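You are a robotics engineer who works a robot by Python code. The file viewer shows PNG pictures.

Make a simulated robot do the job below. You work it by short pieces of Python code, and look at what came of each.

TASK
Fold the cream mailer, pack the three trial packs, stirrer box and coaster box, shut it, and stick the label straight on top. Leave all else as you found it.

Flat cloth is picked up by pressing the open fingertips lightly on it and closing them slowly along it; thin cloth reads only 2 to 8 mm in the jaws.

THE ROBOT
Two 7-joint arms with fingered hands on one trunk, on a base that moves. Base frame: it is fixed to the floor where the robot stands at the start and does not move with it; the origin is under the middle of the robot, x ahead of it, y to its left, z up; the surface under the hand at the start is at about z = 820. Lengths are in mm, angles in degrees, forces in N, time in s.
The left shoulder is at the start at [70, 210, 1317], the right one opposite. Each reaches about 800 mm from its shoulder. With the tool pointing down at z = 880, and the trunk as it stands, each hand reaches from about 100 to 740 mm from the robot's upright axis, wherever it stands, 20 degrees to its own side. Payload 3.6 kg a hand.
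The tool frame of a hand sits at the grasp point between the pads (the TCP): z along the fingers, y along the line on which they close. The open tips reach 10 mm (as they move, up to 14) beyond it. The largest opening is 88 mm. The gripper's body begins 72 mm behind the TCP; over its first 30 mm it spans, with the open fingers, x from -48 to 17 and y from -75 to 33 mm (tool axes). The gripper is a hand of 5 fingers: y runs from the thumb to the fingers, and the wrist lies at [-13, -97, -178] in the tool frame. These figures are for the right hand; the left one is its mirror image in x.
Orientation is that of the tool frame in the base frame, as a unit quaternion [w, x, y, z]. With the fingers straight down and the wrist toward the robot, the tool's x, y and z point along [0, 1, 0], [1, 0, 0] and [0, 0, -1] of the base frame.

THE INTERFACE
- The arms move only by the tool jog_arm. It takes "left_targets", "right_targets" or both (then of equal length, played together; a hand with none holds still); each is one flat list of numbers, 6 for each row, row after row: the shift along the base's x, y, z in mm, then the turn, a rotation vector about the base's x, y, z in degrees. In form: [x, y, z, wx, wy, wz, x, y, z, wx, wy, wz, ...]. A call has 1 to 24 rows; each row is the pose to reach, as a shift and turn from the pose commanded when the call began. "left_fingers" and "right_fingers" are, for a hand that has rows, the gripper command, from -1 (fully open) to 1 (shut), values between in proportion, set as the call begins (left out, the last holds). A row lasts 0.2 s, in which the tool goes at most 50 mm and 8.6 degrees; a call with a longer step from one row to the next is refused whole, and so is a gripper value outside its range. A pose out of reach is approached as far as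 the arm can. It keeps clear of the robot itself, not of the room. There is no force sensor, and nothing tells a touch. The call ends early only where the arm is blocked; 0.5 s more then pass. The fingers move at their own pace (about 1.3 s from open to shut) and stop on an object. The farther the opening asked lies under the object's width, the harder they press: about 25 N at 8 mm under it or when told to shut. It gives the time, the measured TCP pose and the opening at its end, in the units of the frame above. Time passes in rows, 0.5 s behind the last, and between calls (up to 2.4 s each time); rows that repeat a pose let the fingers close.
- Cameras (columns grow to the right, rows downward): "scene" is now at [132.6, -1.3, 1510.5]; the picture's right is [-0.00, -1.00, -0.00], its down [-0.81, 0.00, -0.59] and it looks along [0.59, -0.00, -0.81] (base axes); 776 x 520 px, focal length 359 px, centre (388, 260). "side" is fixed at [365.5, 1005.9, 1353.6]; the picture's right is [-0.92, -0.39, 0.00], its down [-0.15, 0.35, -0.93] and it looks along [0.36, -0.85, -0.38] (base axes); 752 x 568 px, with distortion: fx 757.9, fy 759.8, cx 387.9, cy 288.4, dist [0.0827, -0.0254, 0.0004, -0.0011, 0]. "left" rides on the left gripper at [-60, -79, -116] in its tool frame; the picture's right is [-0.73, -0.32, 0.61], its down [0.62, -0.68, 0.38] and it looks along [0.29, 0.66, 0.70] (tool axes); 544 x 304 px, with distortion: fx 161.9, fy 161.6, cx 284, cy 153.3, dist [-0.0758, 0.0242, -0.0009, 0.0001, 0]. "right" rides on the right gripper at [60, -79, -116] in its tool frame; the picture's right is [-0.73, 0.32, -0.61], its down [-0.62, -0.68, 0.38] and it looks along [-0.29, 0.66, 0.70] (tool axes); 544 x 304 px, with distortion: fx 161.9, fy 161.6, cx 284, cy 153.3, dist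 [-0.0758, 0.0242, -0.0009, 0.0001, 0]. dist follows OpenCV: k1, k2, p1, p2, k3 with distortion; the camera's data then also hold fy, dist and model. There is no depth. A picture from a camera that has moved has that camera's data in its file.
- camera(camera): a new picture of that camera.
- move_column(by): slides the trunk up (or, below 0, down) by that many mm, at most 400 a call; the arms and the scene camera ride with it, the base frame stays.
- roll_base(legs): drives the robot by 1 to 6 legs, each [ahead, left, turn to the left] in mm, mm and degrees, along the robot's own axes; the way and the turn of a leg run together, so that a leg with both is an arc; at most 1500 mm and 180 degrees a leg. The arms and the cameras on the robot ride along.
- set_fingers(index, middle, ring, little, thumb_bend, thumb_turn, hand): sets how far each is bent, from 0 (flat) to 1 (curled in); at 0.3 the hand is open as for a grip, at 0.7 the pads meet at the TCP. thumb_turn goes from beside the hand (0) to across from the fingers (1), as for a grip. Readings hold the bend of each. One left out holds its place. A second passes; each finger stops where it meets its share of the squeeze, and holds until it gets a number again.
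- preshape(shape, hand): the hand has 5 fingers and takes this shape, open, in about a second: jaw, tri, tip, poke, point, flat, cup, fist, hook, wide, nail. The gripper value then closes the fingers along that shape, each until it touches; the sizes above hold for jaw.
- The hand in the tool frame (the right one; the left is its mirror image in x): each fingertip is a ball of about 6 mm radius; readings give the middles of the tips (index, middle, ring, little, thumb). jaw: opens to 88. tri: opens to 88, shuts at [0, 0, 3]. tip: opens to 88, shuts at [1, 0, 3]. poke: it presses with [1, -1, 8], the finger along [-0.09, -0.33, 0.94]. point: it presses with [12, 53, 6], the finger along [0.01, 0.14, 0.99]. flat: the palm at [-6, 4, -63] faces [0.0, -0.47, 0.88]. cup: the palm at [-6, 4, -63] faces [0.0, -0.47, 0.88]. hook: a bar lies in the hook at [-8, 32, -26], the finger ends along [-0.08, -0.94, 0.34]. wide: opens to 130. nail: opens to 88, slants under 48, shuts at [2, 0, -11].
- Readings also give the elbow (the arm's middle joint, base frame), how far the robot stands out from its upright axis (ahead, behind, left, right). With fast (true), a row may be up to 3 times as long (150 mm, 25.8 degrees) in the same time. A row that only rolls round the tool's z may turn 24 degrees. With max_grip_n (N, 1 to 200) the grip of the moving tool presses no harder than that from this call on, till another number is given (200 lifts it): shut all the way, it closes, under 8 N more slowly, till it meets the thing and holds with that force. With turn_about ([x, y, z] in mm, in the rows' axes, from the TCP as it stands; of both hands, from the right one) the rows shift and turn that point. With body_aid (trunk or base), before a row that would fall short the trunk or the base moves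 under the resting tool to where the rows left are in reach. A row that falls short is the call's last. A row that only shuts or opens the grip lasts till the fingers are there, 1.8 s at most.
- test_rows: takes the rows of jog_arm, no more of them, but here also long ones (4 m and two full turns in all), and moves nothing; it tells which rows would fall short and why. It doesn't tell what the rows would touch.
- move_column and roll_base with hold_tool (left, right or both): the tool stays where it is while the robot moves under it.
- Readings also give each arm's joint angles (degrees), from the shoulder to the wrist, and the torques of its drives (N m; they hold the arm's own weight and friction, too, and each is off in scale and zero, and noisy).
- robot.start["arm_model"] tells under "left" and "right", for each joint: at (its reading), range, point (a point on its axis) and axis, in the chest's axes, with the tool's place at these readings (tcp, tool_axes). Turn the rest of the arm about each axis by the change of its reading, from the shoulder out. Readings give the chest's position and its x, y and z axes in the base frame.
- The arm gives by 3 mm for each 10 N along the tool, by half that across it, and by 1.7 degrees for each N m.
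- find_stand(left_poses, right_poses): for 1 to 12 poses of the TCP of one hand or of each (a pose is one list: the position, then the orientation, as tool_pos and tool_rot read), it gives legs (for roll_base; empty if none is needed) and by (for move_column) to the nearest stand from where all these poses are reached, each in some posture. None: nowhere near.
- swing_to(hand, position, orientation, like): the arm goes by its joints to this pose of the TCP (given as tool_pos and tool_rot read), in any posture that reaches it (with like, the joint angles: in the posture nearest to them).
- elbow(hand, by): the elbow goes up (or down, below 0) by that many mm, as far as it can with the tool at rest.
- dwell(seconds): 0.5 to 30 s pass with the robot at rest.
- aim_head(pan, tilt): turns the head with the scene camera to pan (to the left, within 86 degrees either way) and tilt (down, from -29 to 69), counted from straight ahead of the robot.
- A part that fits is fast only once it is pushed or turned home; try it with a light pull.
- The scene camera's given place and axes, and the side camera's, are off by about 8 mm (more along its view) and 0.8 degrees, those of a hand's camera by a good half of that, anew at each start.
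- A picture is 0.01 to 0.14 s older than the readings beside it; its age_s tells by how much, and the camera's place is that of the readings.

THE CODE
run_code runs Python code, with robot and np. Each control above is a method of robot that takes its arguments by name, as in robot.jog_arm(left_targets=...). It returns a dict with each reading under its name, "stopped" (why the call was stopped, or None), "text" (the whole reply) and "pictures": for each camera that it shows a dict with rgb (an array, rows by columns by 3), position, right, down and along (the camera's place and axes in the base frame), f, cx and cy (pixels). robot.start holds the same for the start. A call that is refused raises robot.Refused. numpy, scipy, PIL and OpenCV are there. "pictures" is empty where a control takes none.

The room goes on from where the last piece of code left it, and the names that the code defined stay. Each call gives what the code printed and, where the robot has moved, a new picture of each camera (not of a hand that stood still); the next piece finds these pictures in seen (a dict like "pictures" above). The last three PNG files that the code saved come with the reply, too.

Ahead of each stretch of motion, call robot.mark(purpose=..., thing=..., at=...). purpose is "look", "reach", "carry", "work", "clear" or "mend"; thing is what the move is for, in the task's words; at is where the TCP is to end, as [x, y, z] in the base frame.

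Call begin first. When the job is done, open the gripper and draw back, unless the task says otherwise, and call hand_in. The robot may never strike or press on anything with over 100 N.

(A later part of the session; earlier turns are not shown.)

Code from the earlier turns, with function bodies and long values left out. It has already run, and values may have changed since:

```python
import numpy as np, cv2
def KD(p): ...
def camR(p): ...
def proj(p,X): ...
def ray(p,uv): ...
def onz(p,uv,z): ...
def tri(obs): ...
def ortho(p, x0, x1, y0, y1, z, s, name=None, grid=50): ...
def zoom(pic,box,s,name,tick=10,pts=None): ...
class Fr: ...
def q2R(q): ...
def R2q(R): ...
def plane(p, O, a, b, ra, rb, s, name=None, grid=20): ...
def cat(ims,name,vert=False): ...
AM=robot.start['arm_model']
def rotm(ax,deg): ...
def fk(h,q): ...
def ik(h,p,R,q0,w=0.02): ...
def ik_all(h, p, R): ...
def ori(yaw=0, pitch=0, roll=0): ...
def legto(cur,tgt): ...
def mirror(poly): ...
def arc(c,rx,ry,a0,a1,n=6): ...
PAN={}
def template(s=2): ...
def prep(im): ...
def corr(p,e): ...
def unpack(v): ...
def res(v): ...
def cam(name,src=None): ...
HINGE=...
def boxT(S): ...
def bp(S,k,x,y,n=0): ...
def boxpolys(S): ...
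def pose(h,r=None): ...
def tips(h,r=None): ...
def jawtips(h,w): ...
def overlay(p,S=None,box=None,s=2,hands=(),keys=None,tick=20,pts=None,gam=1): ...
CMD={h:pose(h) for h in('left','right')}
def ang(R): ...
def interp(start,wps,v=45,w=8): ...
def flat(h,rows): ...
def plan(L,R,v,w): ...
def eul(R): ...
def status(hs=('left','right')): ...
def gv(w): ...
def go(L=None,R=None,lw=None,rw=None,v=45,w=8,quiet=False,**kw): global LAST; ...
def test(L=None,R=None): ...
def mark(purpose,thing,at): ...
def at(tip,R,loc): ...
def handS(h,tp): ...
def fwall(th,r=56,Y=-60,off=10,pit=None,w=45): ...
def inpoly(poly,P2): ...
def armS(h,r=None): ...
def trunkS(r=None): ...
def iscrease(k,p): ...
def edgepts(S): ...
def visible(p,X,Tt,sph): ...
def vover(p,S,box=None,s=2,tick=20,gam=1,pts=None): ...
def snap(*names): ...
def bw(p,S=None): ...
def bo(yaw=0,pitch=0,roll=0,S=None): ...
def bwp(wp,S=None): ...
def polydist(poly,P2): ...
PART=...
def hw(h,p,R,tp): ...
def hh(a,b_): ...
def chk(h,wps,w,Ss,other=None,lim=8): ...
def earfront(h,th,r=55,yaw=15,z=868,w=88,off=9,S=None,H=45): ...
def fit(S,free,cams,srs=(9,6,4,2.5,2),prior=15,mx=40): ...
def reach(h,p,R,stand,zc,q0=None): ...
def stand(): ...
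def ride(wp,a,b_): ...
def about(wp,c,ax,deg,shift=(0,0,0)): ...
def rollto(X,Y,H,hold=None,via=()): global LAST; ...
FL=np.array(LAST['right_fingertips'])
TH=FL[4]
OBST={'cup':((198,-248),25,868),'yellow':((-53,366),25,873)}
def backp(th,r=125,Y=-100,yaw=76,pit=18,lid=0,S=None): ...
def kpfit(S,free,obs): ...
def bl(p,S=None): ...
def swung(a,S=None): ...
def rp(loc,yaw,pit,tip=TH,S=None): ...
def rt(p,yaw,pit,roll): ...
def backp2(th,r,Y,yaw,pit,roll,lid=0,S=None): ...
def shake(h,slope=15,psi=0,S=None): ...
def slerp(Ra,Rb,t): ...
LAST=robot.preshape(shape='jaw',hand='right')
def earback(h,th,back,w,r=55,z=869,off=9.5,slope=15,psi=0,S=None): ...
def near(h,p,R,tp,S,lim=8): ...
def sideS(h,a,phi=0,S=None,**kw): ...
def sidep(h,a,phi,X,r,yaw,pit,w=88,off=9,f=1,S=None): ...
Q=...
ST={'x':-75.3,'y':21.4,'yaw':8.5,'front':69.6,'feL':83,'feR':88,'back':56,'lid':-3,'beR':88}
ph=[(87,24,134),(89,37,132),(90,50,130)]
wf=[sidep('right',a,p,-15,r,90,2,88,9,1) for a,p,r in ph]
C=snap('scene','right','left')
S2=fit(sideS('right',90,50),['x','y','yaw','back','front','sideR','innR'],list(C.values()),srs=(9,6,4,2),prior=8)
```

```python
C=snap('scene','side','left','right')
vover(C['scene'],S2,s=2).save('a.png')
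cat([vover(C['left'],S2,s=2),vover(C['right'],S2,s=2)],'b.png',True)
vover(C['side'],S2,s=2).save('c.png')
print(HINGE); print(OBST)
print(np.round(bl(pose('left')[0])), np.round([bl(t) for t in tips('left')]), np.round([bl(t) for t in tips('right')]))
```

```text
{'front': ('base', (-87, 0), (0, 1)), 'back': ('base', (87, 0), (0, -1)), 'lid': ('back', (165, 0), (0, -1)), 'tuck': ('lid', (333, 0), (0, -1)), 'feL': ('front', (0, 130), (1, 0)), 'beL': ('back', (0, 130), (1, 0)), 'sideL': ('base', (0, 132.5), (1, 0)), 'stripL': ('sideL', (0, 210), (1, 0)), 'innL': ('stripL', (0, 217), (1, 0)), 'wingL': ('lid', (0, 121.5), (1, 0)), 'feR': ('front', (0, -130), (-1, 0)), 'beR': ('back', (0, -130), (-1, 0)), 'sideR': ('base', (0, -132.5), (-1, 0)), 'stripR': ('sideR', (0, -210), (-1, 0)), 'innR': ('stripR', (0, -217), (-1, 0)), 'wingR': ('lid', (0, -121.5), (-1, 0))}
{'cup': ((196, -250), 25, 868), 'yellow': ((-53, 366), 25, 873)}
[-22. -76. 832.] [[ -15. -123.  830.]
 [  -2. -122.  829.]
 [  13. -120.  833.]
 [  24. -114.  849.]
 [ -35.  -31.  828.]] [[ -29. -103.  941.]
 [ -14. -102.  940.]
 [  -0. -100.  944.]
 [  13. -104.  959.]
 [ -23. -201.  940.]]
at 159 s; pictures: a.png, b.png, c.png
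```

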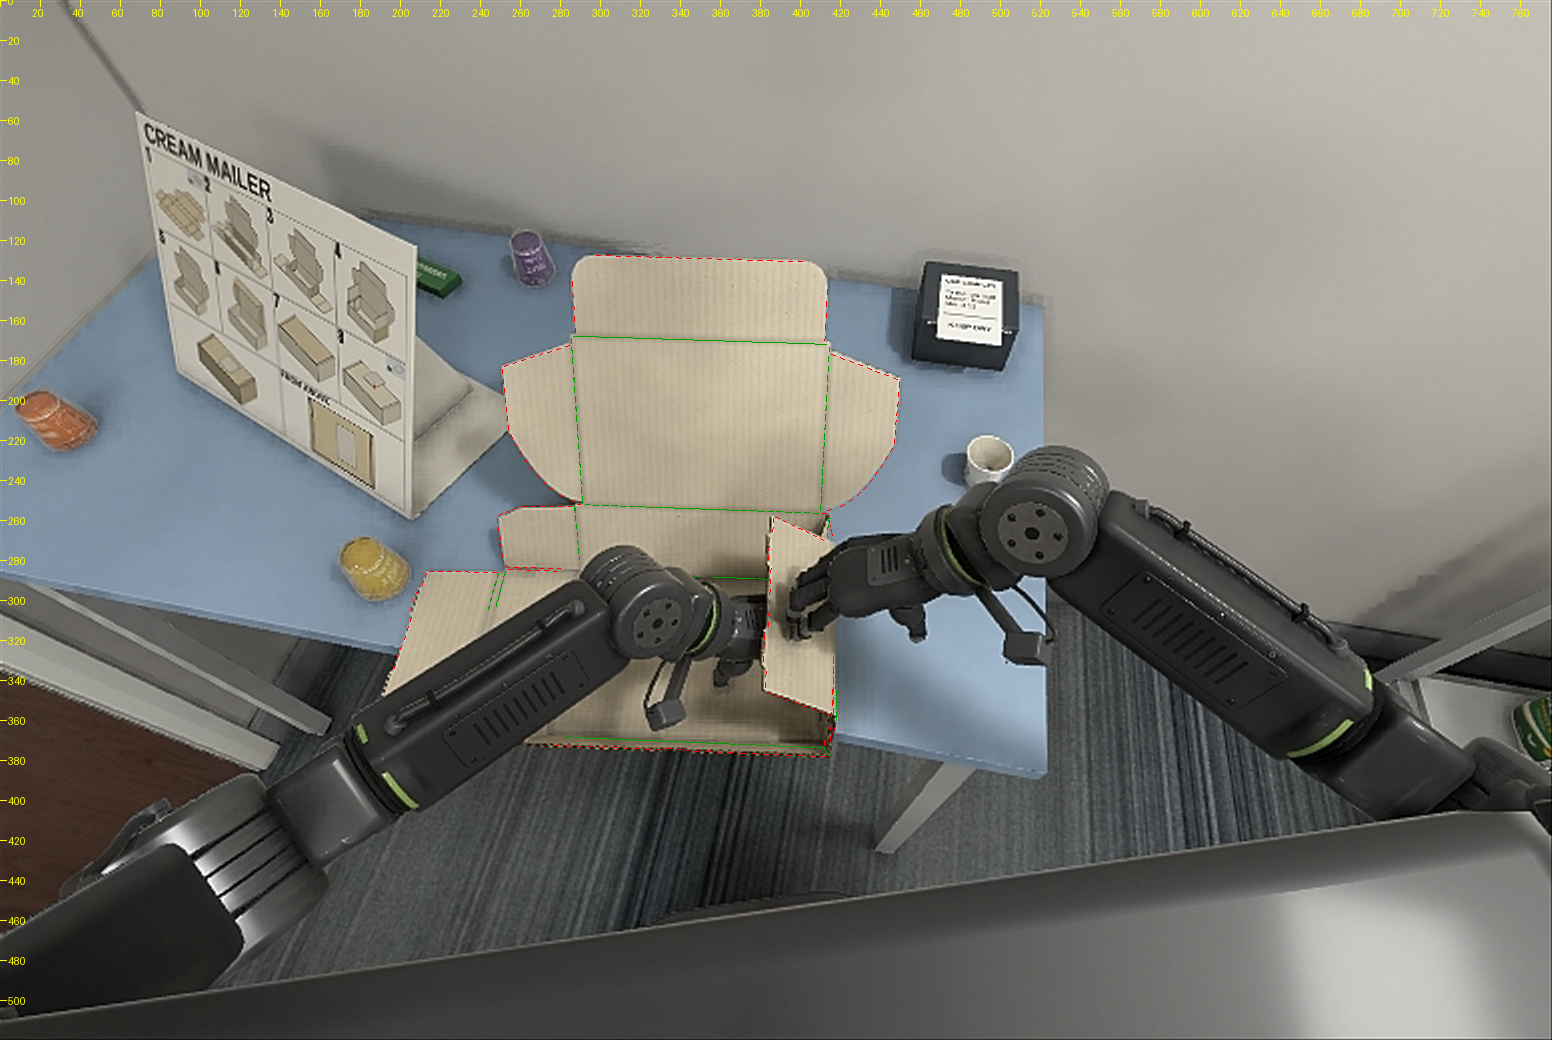

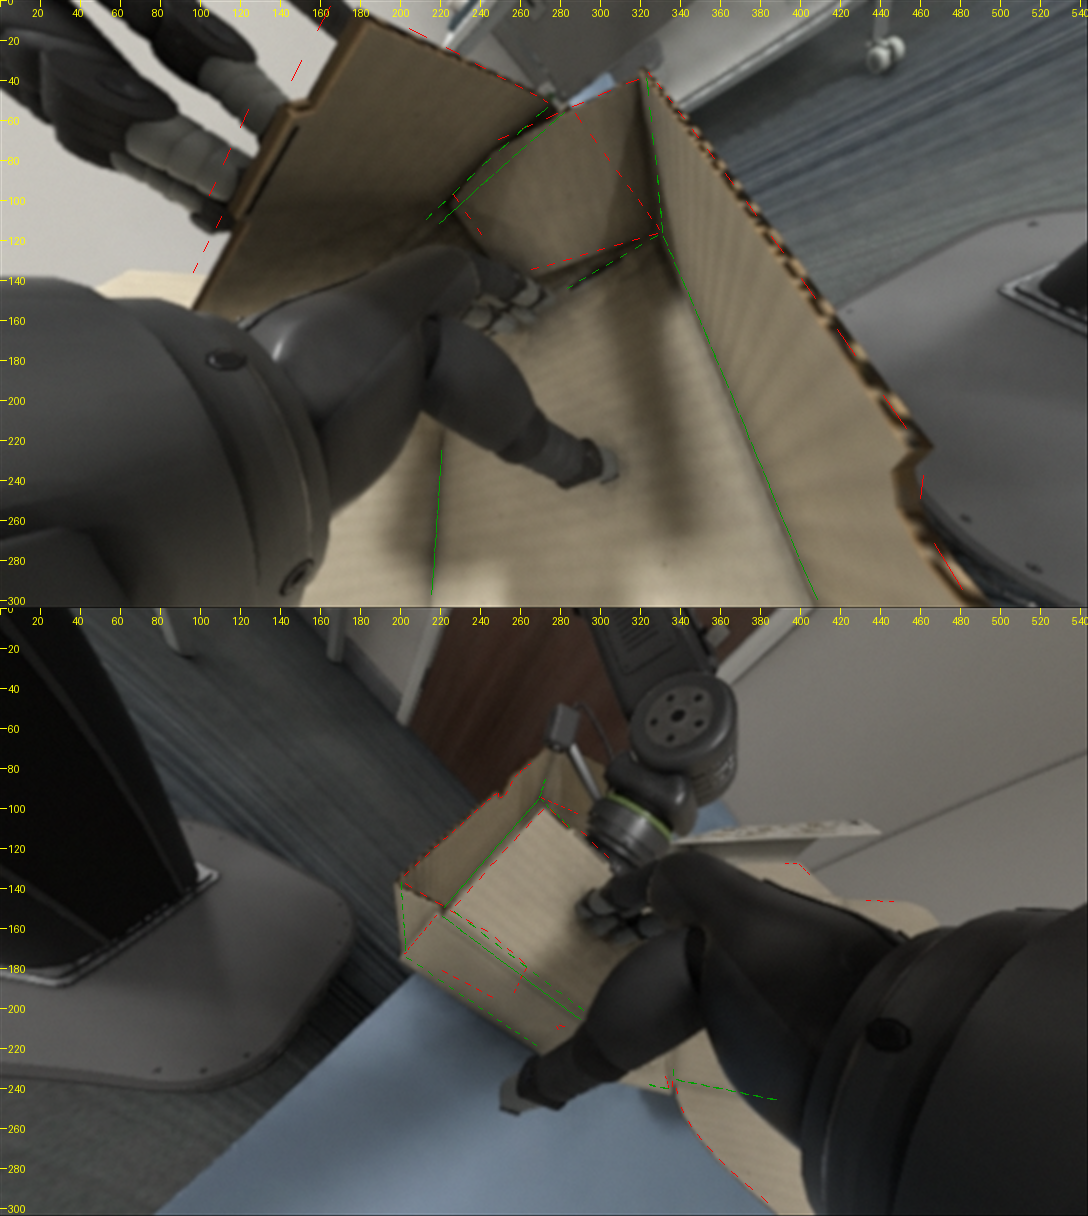

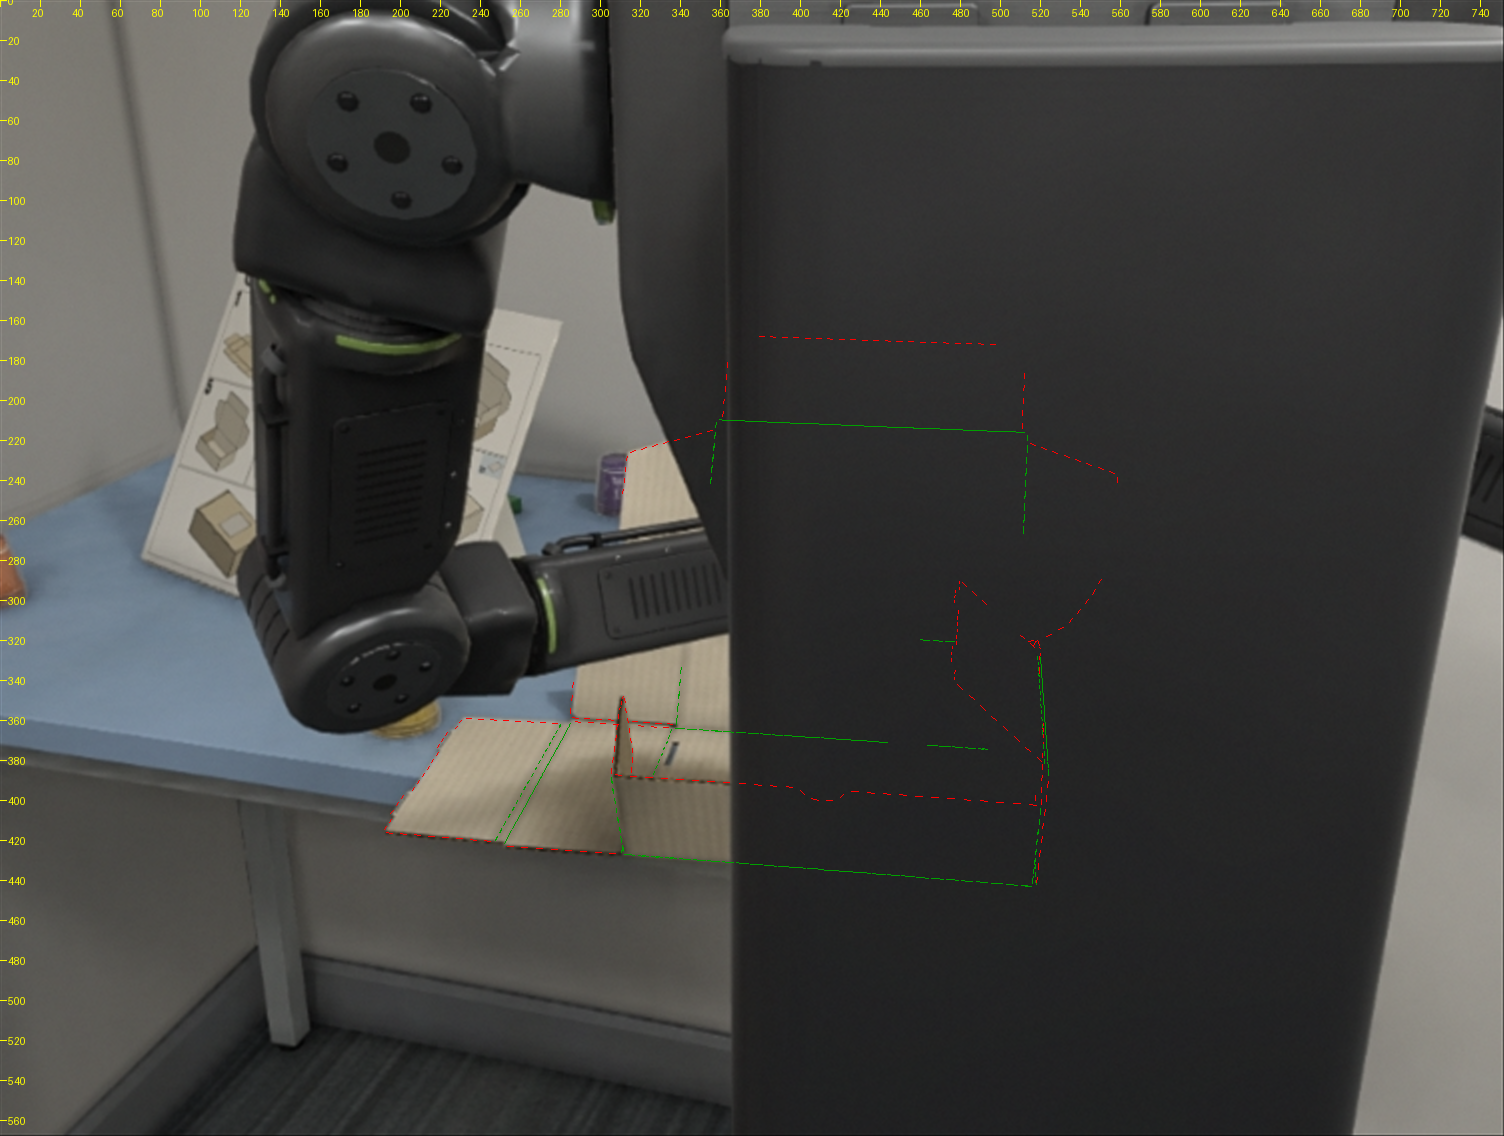

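```python
pL,RL=CMD['left']
Lw=[(pL+[0,0,11],RL),(bw([-10,-30,838]),bo(-60,0.5)),(bw([8,28,838]),bo(-45,0.5)),(bw([8,28,826]),bo(-45,0.5))]
chk('left',Lw,88,S2)
chk('left',Lw[-1:],88,{**sideS('right',90,90),'back':90,'front':90},lim=15)
print(np.round(Lw[-1][0]+jawtips('left',88)@Lw[-1][1].T))
test(L=Lw)
oth=(*Lw[-1],jawtips('left',88))
Rw=[];Ss=[];W=[]
for phi,r,w in[(65,129,88),(80,128,88),(95,127,88),(110,126,88),(125,126,88),(140,126,80),(155,126,60),(170,126,40),(180,126,25)]:
    Rw.append(sidep('right',90,phi,-15,r,90,2,w=w)); W.append(w); Ss.append({**sideS('right',90,phi),'back':85,'front':85})
chk('right',Rw,W,Ss,other=oth)
print([np.round(bl(x[0])).tolist() for x in Rw])
test(R=Rw)
print(PART)
```

```text
0 [-84 -57 837] ['base:middle+5', 'feR:index+-2', 'sideR:index+-1'] | hands palm/middle 13
1 [-81 -10 838] ['base:middle+6'] | hands palm/middle 43
2 [-72  50 838] ['base:middle+6'] | hands palm/ring 97
3 [-72  50 826] ['base:middle+-6', 'table:middle -3'] | hands palm/ring 101
0 [-72  50 826] ['base:middle+-6', 'back:little+11', 'table:middle -3'] | hands palm/ring 101
[[ -34.   17.  824.]
 [ -26.   28.  823.]
 [ -18.   39.  826.]
 [ -10.   50.  842.]
 [-112.   80.  825.]]
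every row is in reach
left fingertips at the last pose, as now bent (base frame): [[675.0, 110.0, 825.0], [688.0, 103.0, 823.0], [700.0, 96.0, 827.0], [712.0, 91.0, 843.0], [726.0, 189.0, 824.0]]
0 [ -78 -123  933] ['innR:middle-2'] | hands ring/palm 90
1 [ -79 -117  922] ['innR:middle-2'] | hands ring/palm 82
2 [ -79 -115  910] ['innR:middle-2'] | hands ring/index 77
3 [ -79 -115  899] ['innR:middle-2'] | hands ring/index 74
4 [ -79 -118  887] ['innR:middle-1'] | hands ring/index 73
5 [ -79 -119  877] ['innR:middle-1'] | hands little/index 75
6 [ -79 -117  868] ['innR:middle-1'] | hands ring/index 79
7 [ -79 -116  862] ['innR:middle-1'] | hands ring/index 83
8 [ -79 -116  860] ['sideR:little+8', 'innR:little-1'] | hands ring/index 85
[[-24.0, -142.0, 933.0], [-24.0, -137.0, 922.0], [-24.0, -134.0, 910.0], [-24.0, -135.0, 899.0], [-24.0, -137.0, 887.0], [-24.0, -138.0, 877.0], [-24.0, -136.0, 868.0], [-24.0, -136.0, 862.0], [-24.0, -135.0, 860.0]]
every row is in reach
right fingertips at the last pose, as now bent (base frame): [[585.0, 155.0, 858.0], [590.0, 142.0, 857.0], [593.0, 128.0, 860.0], [593.0, 115.0, 876.0], [491.0, 124.0, 856.0]]
['index', 'index', 'index', 'index', 'index', 'index', 'index', 'index', 'index', 'index', 'index', 'index', 'index', 'palm', 'palm', 'palm', 'palm', 'palm', 'middle', 'middle', 'middle', 'middle', 'middle', 'middle', 'middle', 'middle', 'middle', 'middle', 'middle', 'middle', 'middle', 'palm', 'palm', 'palm', 'palm', 'palm', 'ring', 'ring', 'ring', 'ring', 'ring', 'ring', 'ring', 'ring', 'ring', 'ring', 'ring', 'ring', 'ring', 'palm', 'palm', 'palm', 'palm', 'palm', 'little', 'little', 'little', 'little', 'little', 'little', 'little', 'little', 'little', 'little', 'little', 'little', 'little', 'palm', 'palm', 'palm', 'palm', 'palm',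 'thumb', 'thumb', 'thumb', 'thumb', 'thumb', 'thumb', 'thumb', 'thumb', 'thumb', 'thumb', 'thumb', 'thumb', 'flange', 'flange', 'flange', 'flange', 'flange', 'flange', 'flange', 'flange', 'flange', 'flange', 'flange', 'flange', 'wrist', 'wrist', 'wrist', 'cam', 'cam', 'cam', 'cam']
at 161 s; pictures: scene, side
```

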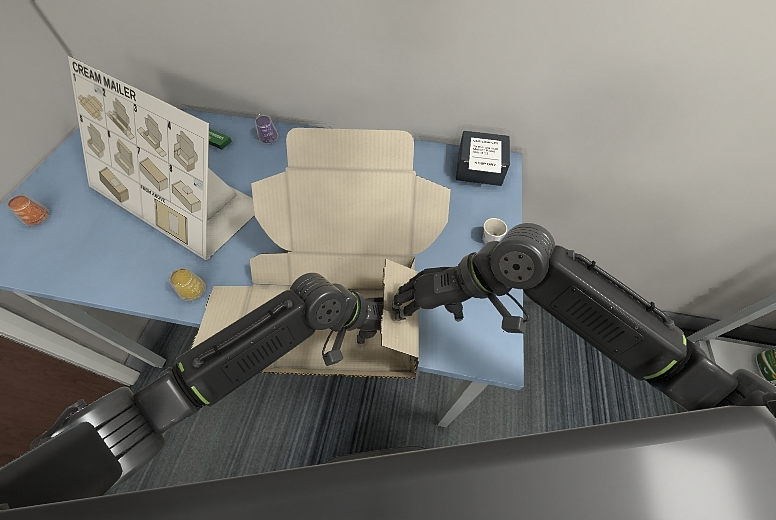

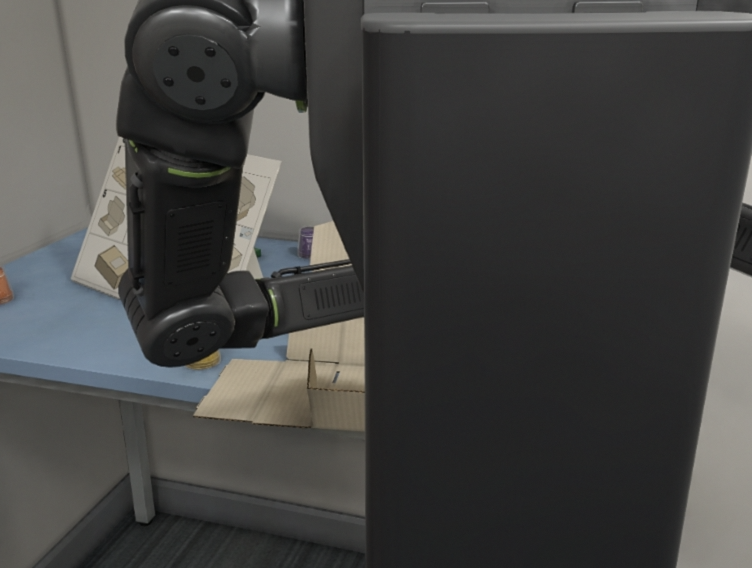

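```python
ST.update(front=70)
mark('work','cream mailer: hold the base while the right flap is rolled in',bw([8,28,826]))
Lw=[(pL+bw([0,6,0])-bw([0,0,0])+[0,0,10],RL),(bw([-10,-25,837]),bo(-59,0.5)),(bw([8,28,836]),bo(-45,0.5)),(bw([8,28,826]),bo(-45,0.5))]
go(L=Lw,R=[sidep('right',90,56,-15,129.5,90,2)])
C=snap('scene','left','right')
S3=fit({**S2,'stripR':28,'innR':28},['x','y','yaw','front','back','sideR','stripR','innR'],[C['scene'],C['right'],C['left']]);print(S3)
vover(C['scene'],S3,(230,110,530,400),s=4).save('a.png')
cat([vover(C['left'],S3,s=2),vover(C['right'],S3,s=2)],'b.png',True)
```

```text
left p [-71.5  50.7 831. ] ypr [-36.4   1.3  -0.4] err [0.  0.4 5. ] [-0.8 -0.4  0.1] w 80.2 q [14, 28, -48, 98, 36, -49, -12]
right p [ -78.1 -127.1  939.2] ypr [98.5  2.  -0. ] err [-0.8  0.5  0.1] [ 0. -0. -0.] w 81.5 q [7, 43, -32, 121, 65, -68, -40]
{'x': -73.1, 'y': 23.7, 'yaw': 8.5, 'front': 70.1, 'feL': 83, 'feR': 88, 'back': 56.5, 'lid': -3, 'beR': 88, 'sideR': 92.7, 'stripR': 21.3, 'innR': 26.3}
at 164 s; pictures: scene, right, left, side, a.png, b.png
```

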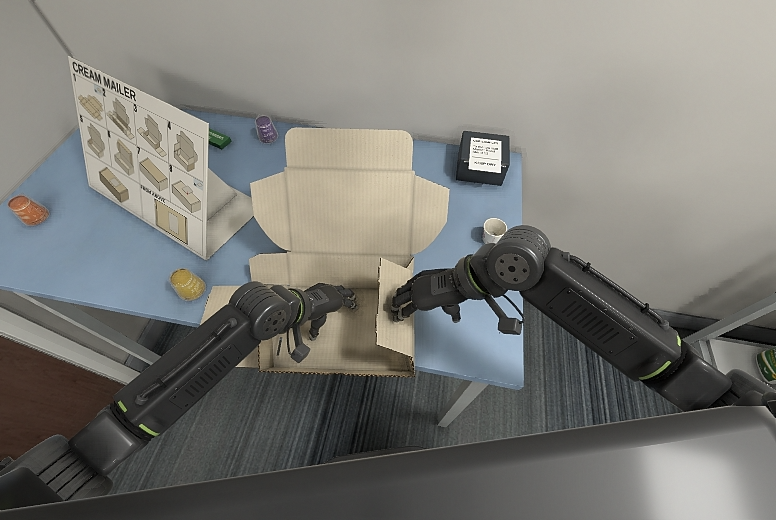

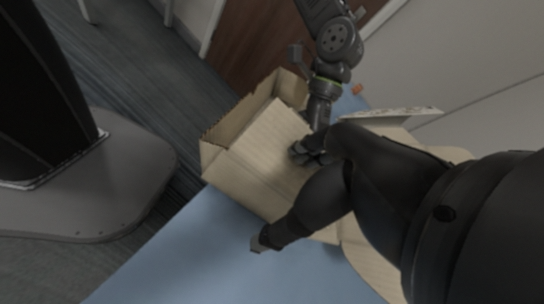

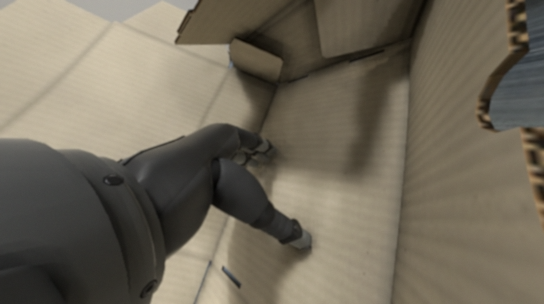

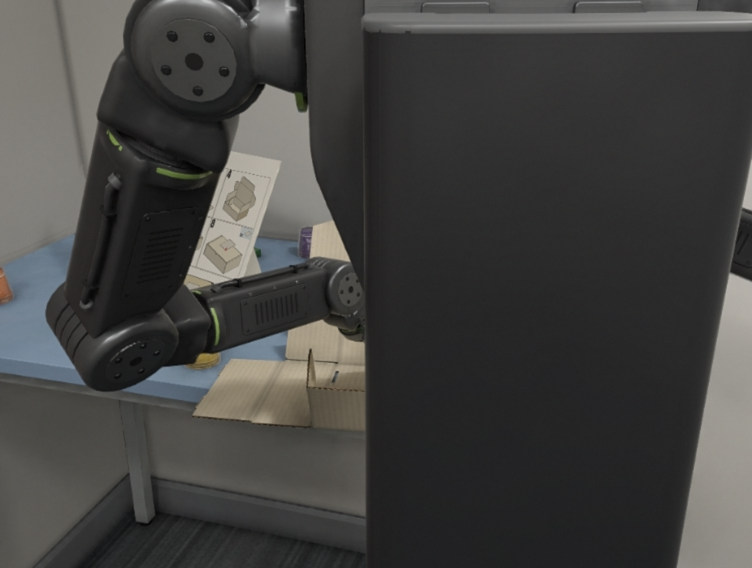

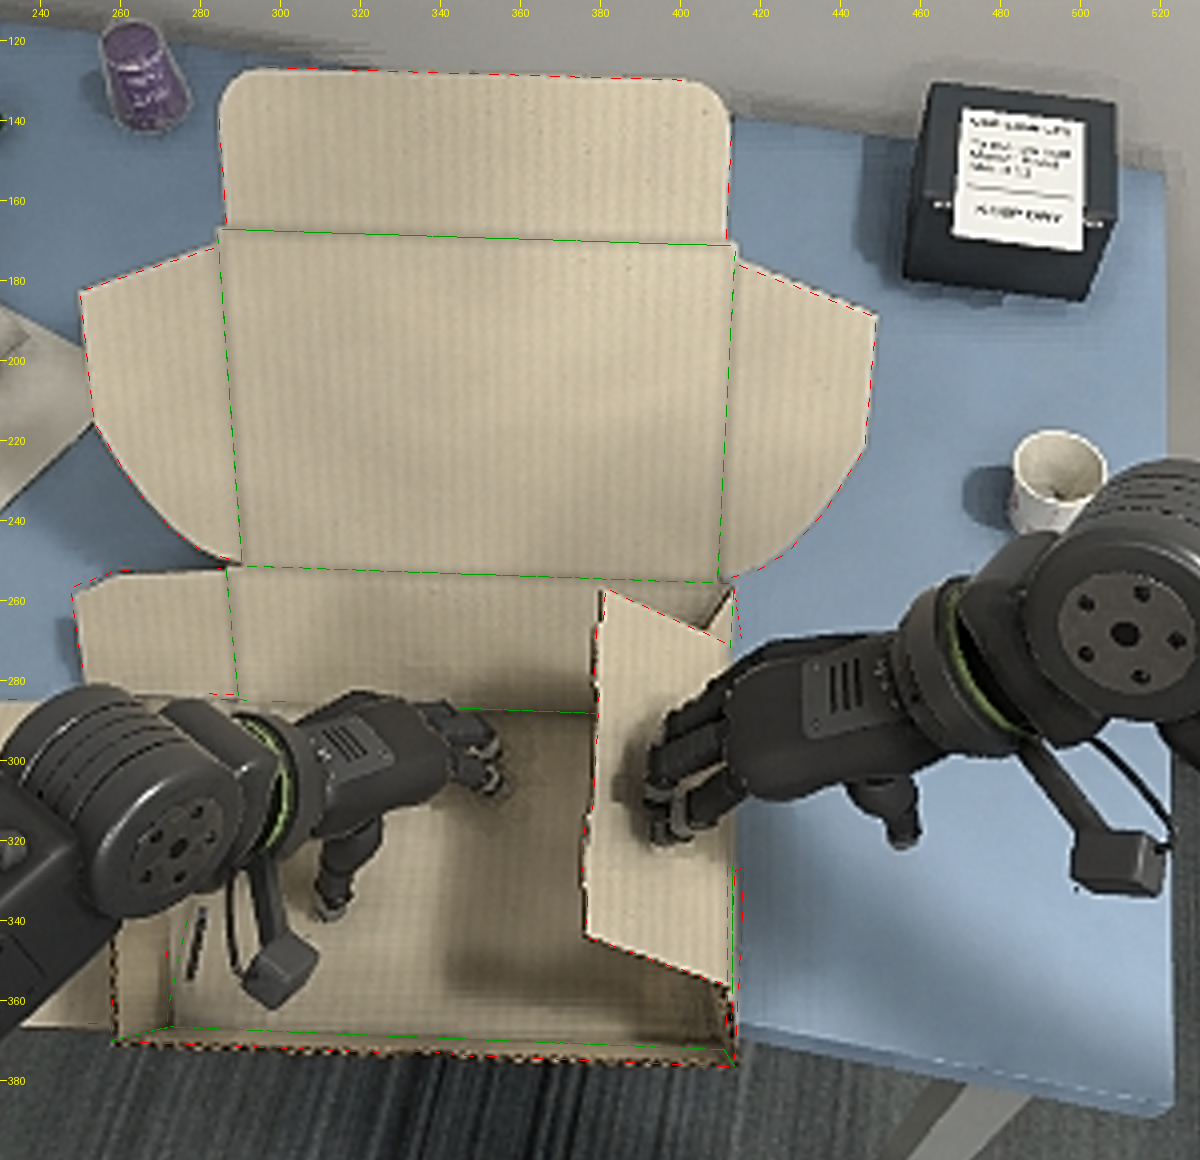

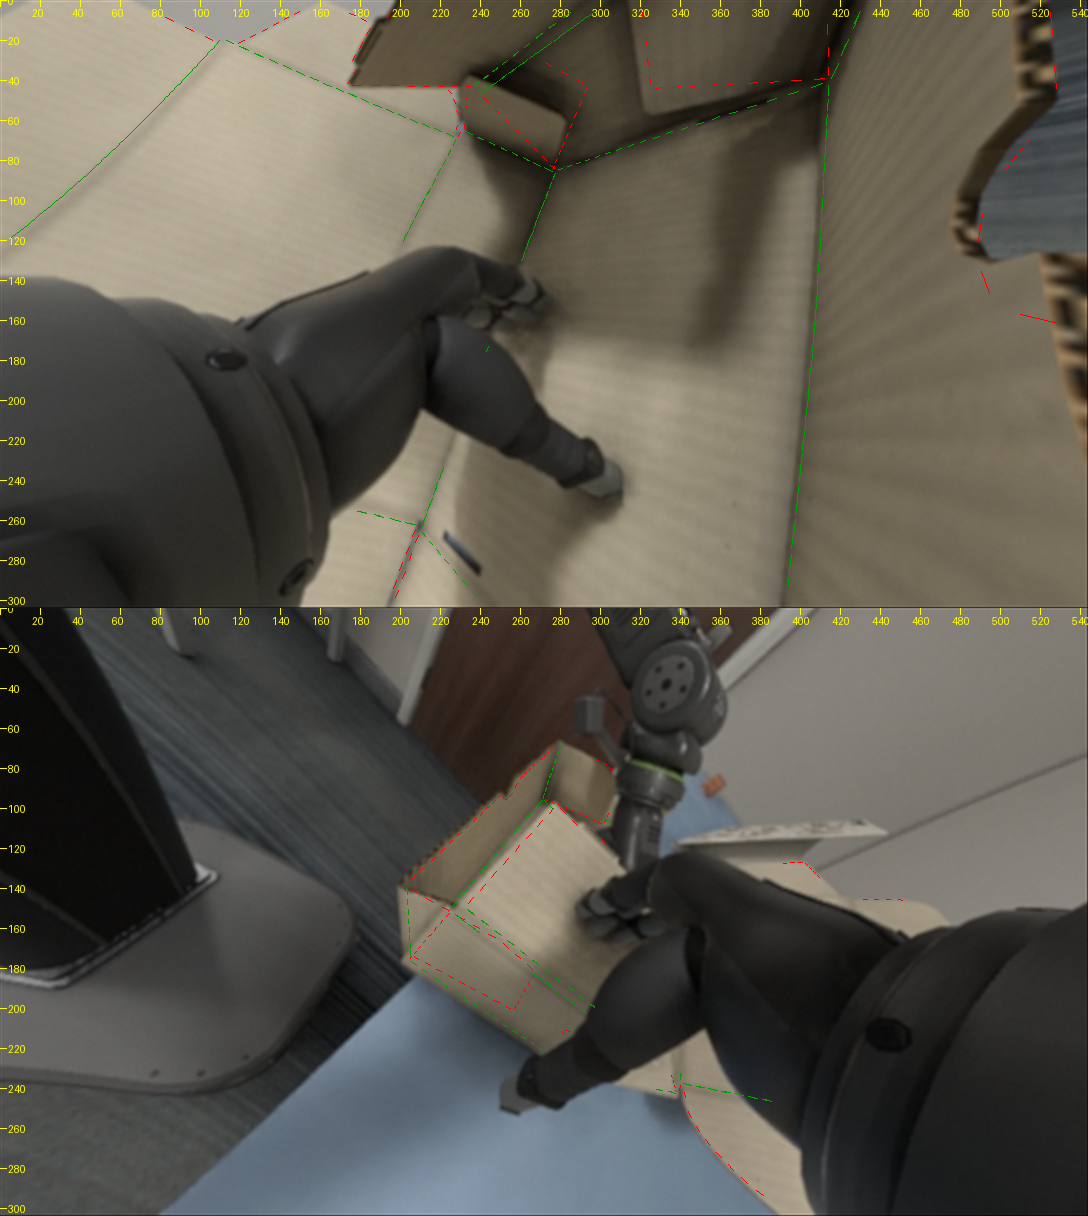

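```python
ST.update(x=-73.5,y=23)
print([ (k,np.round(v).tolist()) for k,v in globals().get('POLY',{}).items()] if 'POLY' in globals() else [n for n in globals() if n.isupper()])
print(TH, FL, AM['right']['range'])
print(np.round([bl(t) for t in tips('right')],1)); print(np.array(LAST['right_fingertips']))
S4=fit({**S3,'beR':112,'feR':100},['beR','feR','sideR','stripR','innR'],[C['scene'],C['left']]);print(S4)
vover(C['left'],S4,(150,0,450,150),s=5,gam=0.6).save('a.png')
st=stand()
for yaw,pit in[(60,5),(30,12),(12,25),(12,35),(15,20),(20,10)]:
    R=bo(yaw,pit); p=at(bw([-29,-101,937]),R,jawtips('right',88)[0]); print(yaw,pit,reach('right',p,R,st,1316),np.round(bl(p+R@jawtips('right',88)[4])))
def lidR(a,slope,psi=0,h='left',S=None):
    S=S or ST; return rotm([0,0,1],S['yaw'])@rotm([0,1,0],90-a)@shake(h,slope,psi,{'yaw':0})
for a in(56,73,90):
  for slope in(0,25,50):
    for psi in (0,-20):
      Q={**ST,'back':a}; p=bp(Q,'wingL',265,150,0); R=lidR(a,slope,psi); print(a,slope,psi,np.round(p),reach('left',p,R,st,1316),near('left',p,R,jawtips('left',50),Q,15))
```

```text
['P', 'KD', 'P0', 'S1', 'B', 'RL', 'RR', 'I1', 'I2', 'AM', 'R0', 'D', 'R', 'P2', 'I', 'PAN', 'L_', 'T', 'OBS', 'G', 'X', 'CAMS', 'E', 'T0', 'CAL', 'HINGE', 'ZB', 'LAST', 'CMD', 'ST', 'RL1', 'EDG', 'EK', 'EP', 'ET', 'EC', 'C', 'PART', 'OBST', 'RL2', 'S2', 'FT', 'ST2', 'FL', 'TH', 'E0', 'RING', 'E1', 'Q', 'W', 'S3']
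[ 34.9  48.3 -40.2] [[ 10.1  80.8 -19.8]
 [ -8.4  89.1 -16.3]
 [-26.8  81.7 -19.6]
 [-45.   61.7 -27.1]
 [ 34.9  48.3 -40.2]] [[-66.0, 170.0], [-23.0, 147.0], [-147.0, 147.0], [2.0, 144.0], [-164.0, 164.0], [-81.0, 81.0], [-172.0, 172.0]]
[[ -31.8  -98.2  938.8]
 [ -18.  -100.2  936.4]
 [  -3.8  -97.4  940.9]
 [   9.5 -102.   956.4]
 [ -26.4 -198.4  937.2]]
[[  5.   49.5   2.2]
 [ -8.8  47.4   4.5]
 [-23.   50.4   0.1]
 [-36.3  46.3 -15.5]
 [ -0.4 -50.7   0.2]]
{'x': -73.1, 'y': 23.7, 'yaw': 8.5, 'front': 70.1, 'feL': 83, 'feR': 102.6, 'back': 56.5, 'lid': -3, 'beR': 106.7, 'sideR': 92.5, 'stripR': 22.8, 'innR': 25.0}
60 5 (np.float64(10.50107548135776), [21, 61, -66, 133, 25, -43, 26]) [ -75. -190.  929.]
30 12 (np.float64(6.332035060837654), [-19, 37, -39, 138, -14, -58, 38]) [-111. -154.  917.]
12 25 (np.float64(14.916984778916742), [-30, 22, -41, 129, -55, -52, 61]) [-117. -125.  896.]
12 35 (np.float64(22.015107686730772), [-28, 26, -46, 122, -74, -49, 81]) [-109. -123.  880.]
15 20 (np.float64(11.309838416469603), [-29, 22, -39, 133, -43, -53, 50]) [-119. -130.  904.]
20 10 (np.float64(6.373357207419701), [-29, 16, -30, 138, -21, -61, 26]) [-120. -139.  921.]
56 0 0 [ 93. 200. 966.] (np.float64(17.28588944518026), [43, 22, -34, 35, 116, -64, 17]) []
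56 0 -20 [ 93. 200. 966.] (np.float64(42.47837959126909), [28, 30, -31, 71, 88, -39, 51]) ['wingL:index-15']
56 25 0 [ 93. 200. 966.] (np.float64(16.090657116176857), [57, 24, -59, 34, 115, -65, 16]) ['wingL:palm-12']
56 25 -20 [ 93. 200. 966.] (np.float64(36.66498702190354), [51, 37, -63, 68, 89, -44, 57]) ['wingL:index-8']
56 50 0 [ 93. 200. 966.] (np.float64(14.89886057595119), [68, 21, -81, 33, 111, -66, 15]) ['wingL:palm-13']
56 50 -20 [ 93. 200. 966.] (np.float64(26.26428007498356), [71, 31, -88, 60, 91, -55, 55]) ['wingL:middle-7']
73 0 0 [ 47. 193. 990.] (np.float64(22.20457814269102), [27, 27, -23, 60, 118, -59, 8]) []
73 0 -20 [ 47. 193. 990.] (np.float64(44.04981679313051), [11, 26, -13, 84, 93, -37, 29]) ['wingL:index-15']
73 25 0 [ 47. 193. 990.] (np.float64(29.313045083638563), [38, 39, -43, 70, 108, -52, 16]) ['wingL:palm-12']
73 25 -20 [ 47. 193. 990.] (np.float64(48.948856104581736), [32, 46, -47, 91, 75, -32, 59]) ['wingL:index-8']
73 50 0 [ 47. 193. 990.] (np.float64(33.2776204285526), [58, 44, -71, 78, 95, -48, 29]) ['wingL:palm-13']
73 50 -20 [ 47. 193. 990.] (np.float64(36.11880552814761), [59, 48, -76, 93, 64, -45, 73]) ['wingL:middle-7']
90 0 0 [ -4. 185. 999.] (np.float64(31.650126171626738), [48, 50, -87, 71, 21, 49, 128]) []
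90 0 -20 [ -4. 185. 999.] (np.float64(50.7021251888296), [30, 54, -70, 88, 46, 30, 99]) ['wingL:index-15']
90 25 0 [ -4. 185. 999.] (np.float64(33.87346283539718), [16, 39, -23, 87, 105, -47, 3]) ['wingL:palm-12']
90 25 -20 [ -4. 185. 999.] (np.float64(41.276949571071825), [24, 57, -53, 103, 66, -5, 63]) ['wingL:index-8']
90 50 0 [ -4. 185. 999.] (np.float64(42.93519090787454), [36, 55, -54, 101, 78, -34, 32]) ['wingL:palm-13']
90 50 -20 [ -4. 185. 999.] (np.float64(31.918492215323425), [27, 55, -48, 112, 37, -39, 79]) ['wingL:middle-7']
at 164 s; pictures: a.png
```

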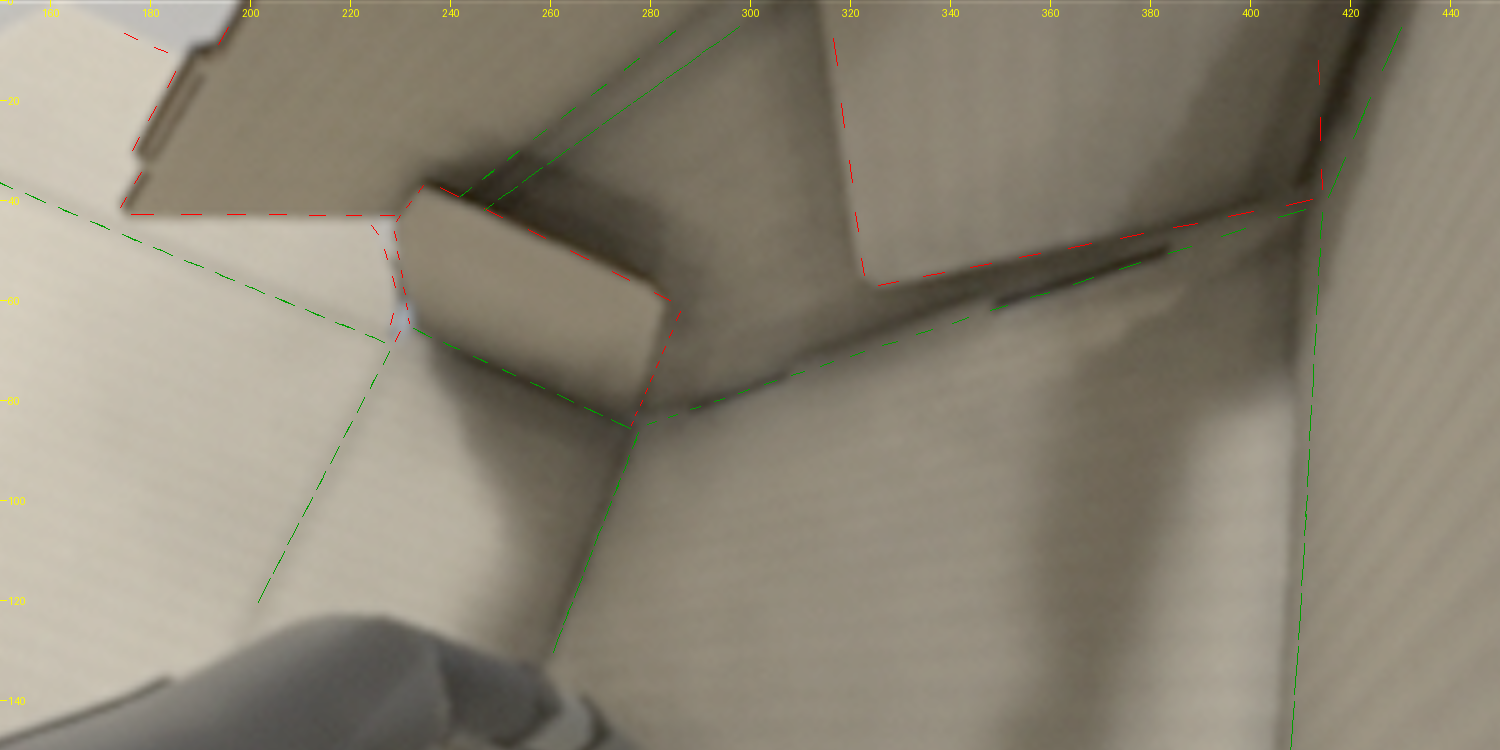

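```python
def lidhook(h,a,yaw,pit,Y=40,s=388,f=0,lid=-3,off=9,w=88,S=None):
    Q={**(S or ST),'back':a,'lid':lid}; R=bo(yaw,pit,S=S); return at(bp(Q,'tuck',s,Y,-off),R,jawtips(h,w)[f]),R
st=stand()
for a,opts in[(56,[(0,5),(-15,10),(-30,10),(-30,20)]),(73,[(-15,15),(-30,15),(-30,25)]),(92,[(-15,20),(-30,20),(-45,20),(-30,35),(-45,30)])]:
    for yaw,pit in opts:
        p,R=lidhook('left',a,yaw,pit); print(a,yaw,pit,np.round(p),reach('left',p,R,st,1316,[14,28,-48,98,36,-49,-12]),near('left',p,R,jawtips('left',88),{**S4,'back':a},12))
```

```text
56 0 5 [ 139.  100. 1056.] (np.float64(24.016825540257088), [85, 22, -100, 84, 47, -57, 69]) ['tuck:index--8']
56 -15 10 [ 141.  113. 1052.] (np.float64(21.66871683206319), [56, 24, -59, 86, 36, -59, 30]) ['tuck:index+-7']
56 -30 10 [ 145.  126. 1052.] (np.float64(27.04694758206727), [56, 25, -55, 79, 54, -54, 3]) ['tuck:index+-7']
56 -30 20 [ 147.  125. 1044.] (np.float64(35.93103978472661), [47, 25, -47, 83, 50, -45, -1]) ['tuck:middle+-8']
73 -15 15 [  65.  102. 1092.] (np.float64(18.218424397657508), [59, 38, -68, 112, 32, -63, 48]) ['tuck:index--7']
73 -30 15 [  69.  114. 1092.] (np.float64(30.20060079422977), [59, 41, -64, 106, 50, -51, 23]) ['tuck:index--7']
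73 -30 25 [  72.  113. 1083.] (np.float64(35.64153788029945), [44, 40, -52, 108, 42, -43, 19]) ['tuck:index+-8']
92 -15 20 [ -30.   87. 1107.] (np.float64(7.919050273758842), [77, 51, -94, 136, 20, -64, 76]) ['tuck:index--6']
92 -30 20 [ -26.   99. 1107.] (np.float64(13.035171607426463), [61, 57, -73, 131, 36, -47, 45]) ['tuck:index--6']
92 -45 20 [ -19.  109. 1107.] (np.float64(21.902243066218517), [54, 57, -63, 122, 66, -40, 8]) ['tuck:index--5']
92 -30 35 [ -21.   97. 1095.] (np.float64(13.248454462565377), [28, 53, -48, 131, 20, -36, 38]) ['tuck:index+-7']
92 -45 30 [ -16.  107. 1099.] (np.float64(22.100385133999964), [37, 56, -49, 122, 65, -31, -1]) ['tuck:index--8']
at 164 s; pictures: none, as the robot has not moved
```

```python
def pdist(h,p,R,tp,S,k,parts=None):
    X,rad=hw(h,p,R,tp); Rk,t=boxT(S)[k]; Y=(X-t)@Rk; d=np.hypot(polydist(PAN[k],Y[:,:2]),Y[:,2])-rad-1.5
    if parts: d=d[[q in parts for q in PART]]
    return d.min()
FG=('index','middle','ring','little')
def lidhook(h,a,yaw,pit,Y=40,dz=22,gap=0,lid=-3,w=88,S=None):
    S=S or ST; Q={**S,'back':a,'lid':lid}; R=bo(yaw,pit,S=S); tp=jawtips(h,w); e=bp(Q,'tuck',405,Y,0); ex=bw([1,0,0],S)-bw([0,0,0],S)
    for d in np.arange(45,-30,-0.5):
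        p=at(e+ex*d-[0,0,dz],R,tp[0])
        if pdist(h,p,R,tp,Q,'tuck',FG)<=gap: return p,R
pL,RL=CMD['left']
A=[56,65,74,83,92]; Hk=[lidhook('left',a,-30-(a-56)/36*12,15+(a-56)/36*8) for a in A]
h0=lidhook('left',56,-30,15,gap=12)
Lw=[(pL+[0,0,25],RL),(bw([40,50,1000]),bo(-40,8)),(bw([150,65,1115]),bo(-33,15)),(h0[0]+[-5,0,55],h0[1]),h0]+Hk
Ss=[S4]*5+[{**S4,'back':a} for a in A]
chk('left',Lw,88,Ss,lim=20)
mid=interp(CMD['left'],Lw[:5]); chk('left',mid,88,S4,lim=15)
test(L=Lw)
for p,R in Hk: print(reach('left',p,R,st,1316,[50,40,-60,100,50,-50,10]))
```

```text
0 [-72  50 851] ['base:middle+19'] | hands index/ring 89
1 [ -41   78 1000] [] | hands index/little 125
2 [  65  109 1115] [] | hands thumb/little 234
3 [ 172  130 1100] [] | hands cam/little 274
4 [ 177  130 1045] ['lid:thumb+4', 'tuck:thumb+4'] | hands cam/little 242
5 [ 164  128 1045] ['lid:thumb+17', 'tuck:index--1'] | hands cam/little 236
6 [ 125  124 1069] ['tuck:index--1'] | hands cam/little 241
7 [  81  119 1087] ['tuck:index--1'] | hands thumb/little 238
8 [  36  114 1097] ['tuck:index--1'] | hands index/little 226
9 [ -10  108 1100] ['tuck:index--1'] | hands index/little 203
0 [-72  50 851] [] | hands index/ring 89
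1 [-64  57 888] [] | hands index/ring 90
2 [-56  64 926] [] | hands index/little 99
3 [-49  71 963] [] | hands index/little 110
4 [ -41   78 1000] [] | hands index/little 125
5 [ -15   86 1029] [] | hands index/little 150
6 [  12   94 1058] [] | hands index/little 180
7 [  39  102 1086] [] | hands thumb/little 212
8 [  65  109 1115] [] | hands thumb/little 234
9 [ 101  116 1110] [] | hands thumb/little 249
10 [ 136  123 1105] [] | hands cam/little 265
11 [ 172  130 1100] [] | hands cam/little 274
12 [ 174  130 1072] [] | hands cam/little 257
13 [ 177  130 1045] ['lid:thumb+4', 'tuck:thumb+4'] | hands cam/little 242
every row is in reach
left fingertips at the last pose, as now bent (base frame): [[744.0, 58.0, 1117.0], [756.0, 50.0, 1116.0], [769.0, 45.0, 1120.0], [785.0, 47.0, 1134.0], [790.0, 137.0, 1080.0]]
(np.float64(42.09159839542591), [64, 28, -70, 75, 61, -39, 6])
(np.float64(41.63483314808315), [64, 36, -70, 89, 60, -39, 11])
(np.float64(41.958389201458246), [62, 43, -70, 101, 59, -39, 13])
(np.float64(31.63695374684528), [58, 50, -67, 112, 59, -38, 14])
(np.float64(21.99111923978427), [52, 57, -63, 122, 58, -36, 14])
at 166 s; pictures: scene, left, side
```

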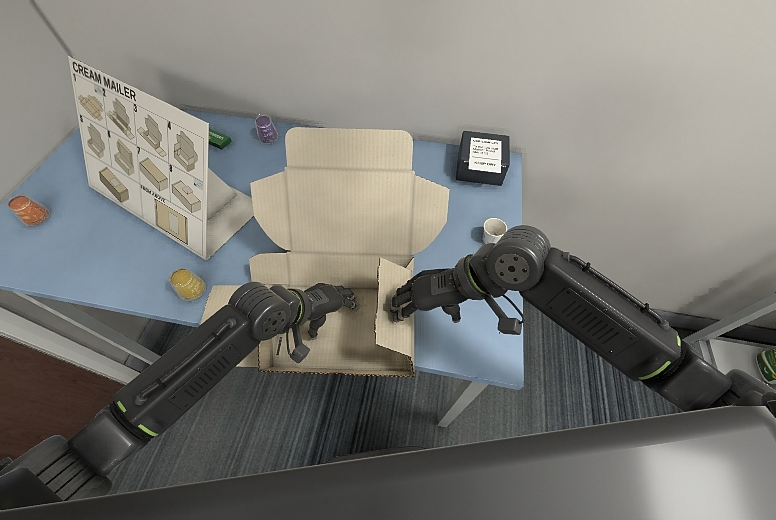

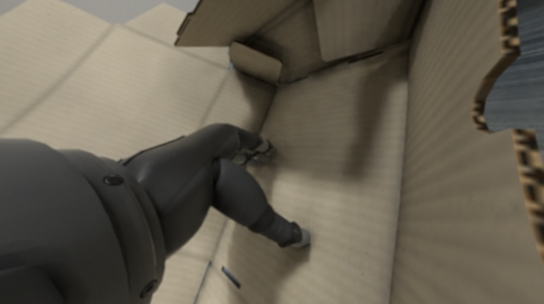

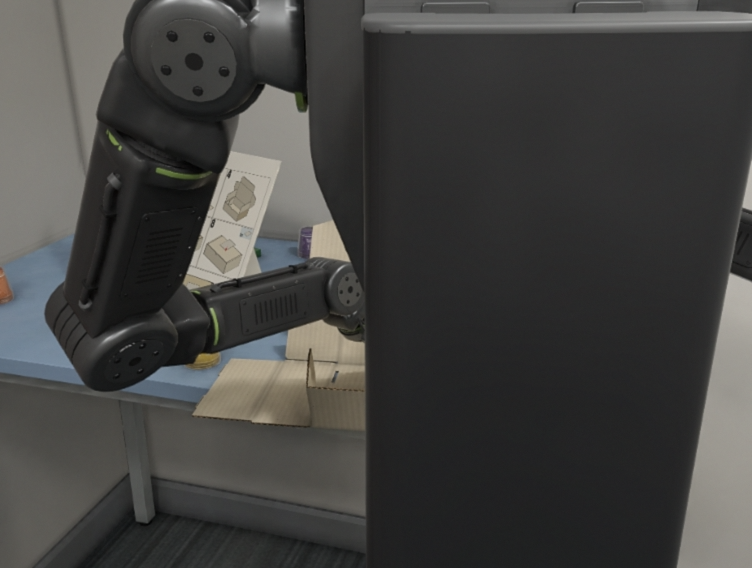

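```python
h0=lidhook('left',56,-30,12,gap=8)
A=[65,74,83,90]; Hk=[lidhook('left',a,-30-(a-56)/36*12,13+(a-56)/36*10) for a in A]
Lw=[(pL+[0,0,25],RL),(bw([40,50,1000]),bo(-40,8)),(bw([150,65,1112]),bo(-33,12)),(h0[0]+[-3,0,50],h0[1]),(*h0,30)]
mark('reach','cream mailer lid',h0[0]); go(L=Lw)
mark('work','cream mailer: draw the back wall upright',Hk[-1][0]); go(L=Hk,v=26)
C=snap('scene','left','right','side')
S3=fit({**S4,'back':89,'lid':0,'beR':92},['x','y','yaw','front','back','lid','sideR','stripR','innR'],[C['scene'],C['right'],C['left'],C['side']]);print(S3)
vover(C['scene'],S3,(200,110,530,400),s=4).save('a.png')
cat([vover(C['left'],S3,s=2),vover(C['right'],S3,s=2)],'b.png',True)
```

```text
left p [ 170.2  129.8 1047.5] ypr [-21.5  12.   -0.3] err [-0.6  0.5  0.1] [-0.3  0.1  0. ] w 85.4 q [52, 17, -42, 71, 50, -56, -9]
left p [   1.3  109.6 1100. ] ypr [-32.8  22.5   0.1] err [1.6 0.1 0.1] [ 0.1 -0.1  0. ] w 83.8 q [29, 41, -33, 120, 58, -55, -3]
{'x': -86.0, 'y': 37.5, 'yaw': 8.9, 'front': 69.8, 'feL': 83, 'feR': 102.6, 'back': 85.5, 'lid': 1.9, 'beR': 92, 'sideR': 90.0, 'stripR': 22.0, 'innR': 17.8}
at 172 s; pictures: scene, left, side, a.png, b.png
```

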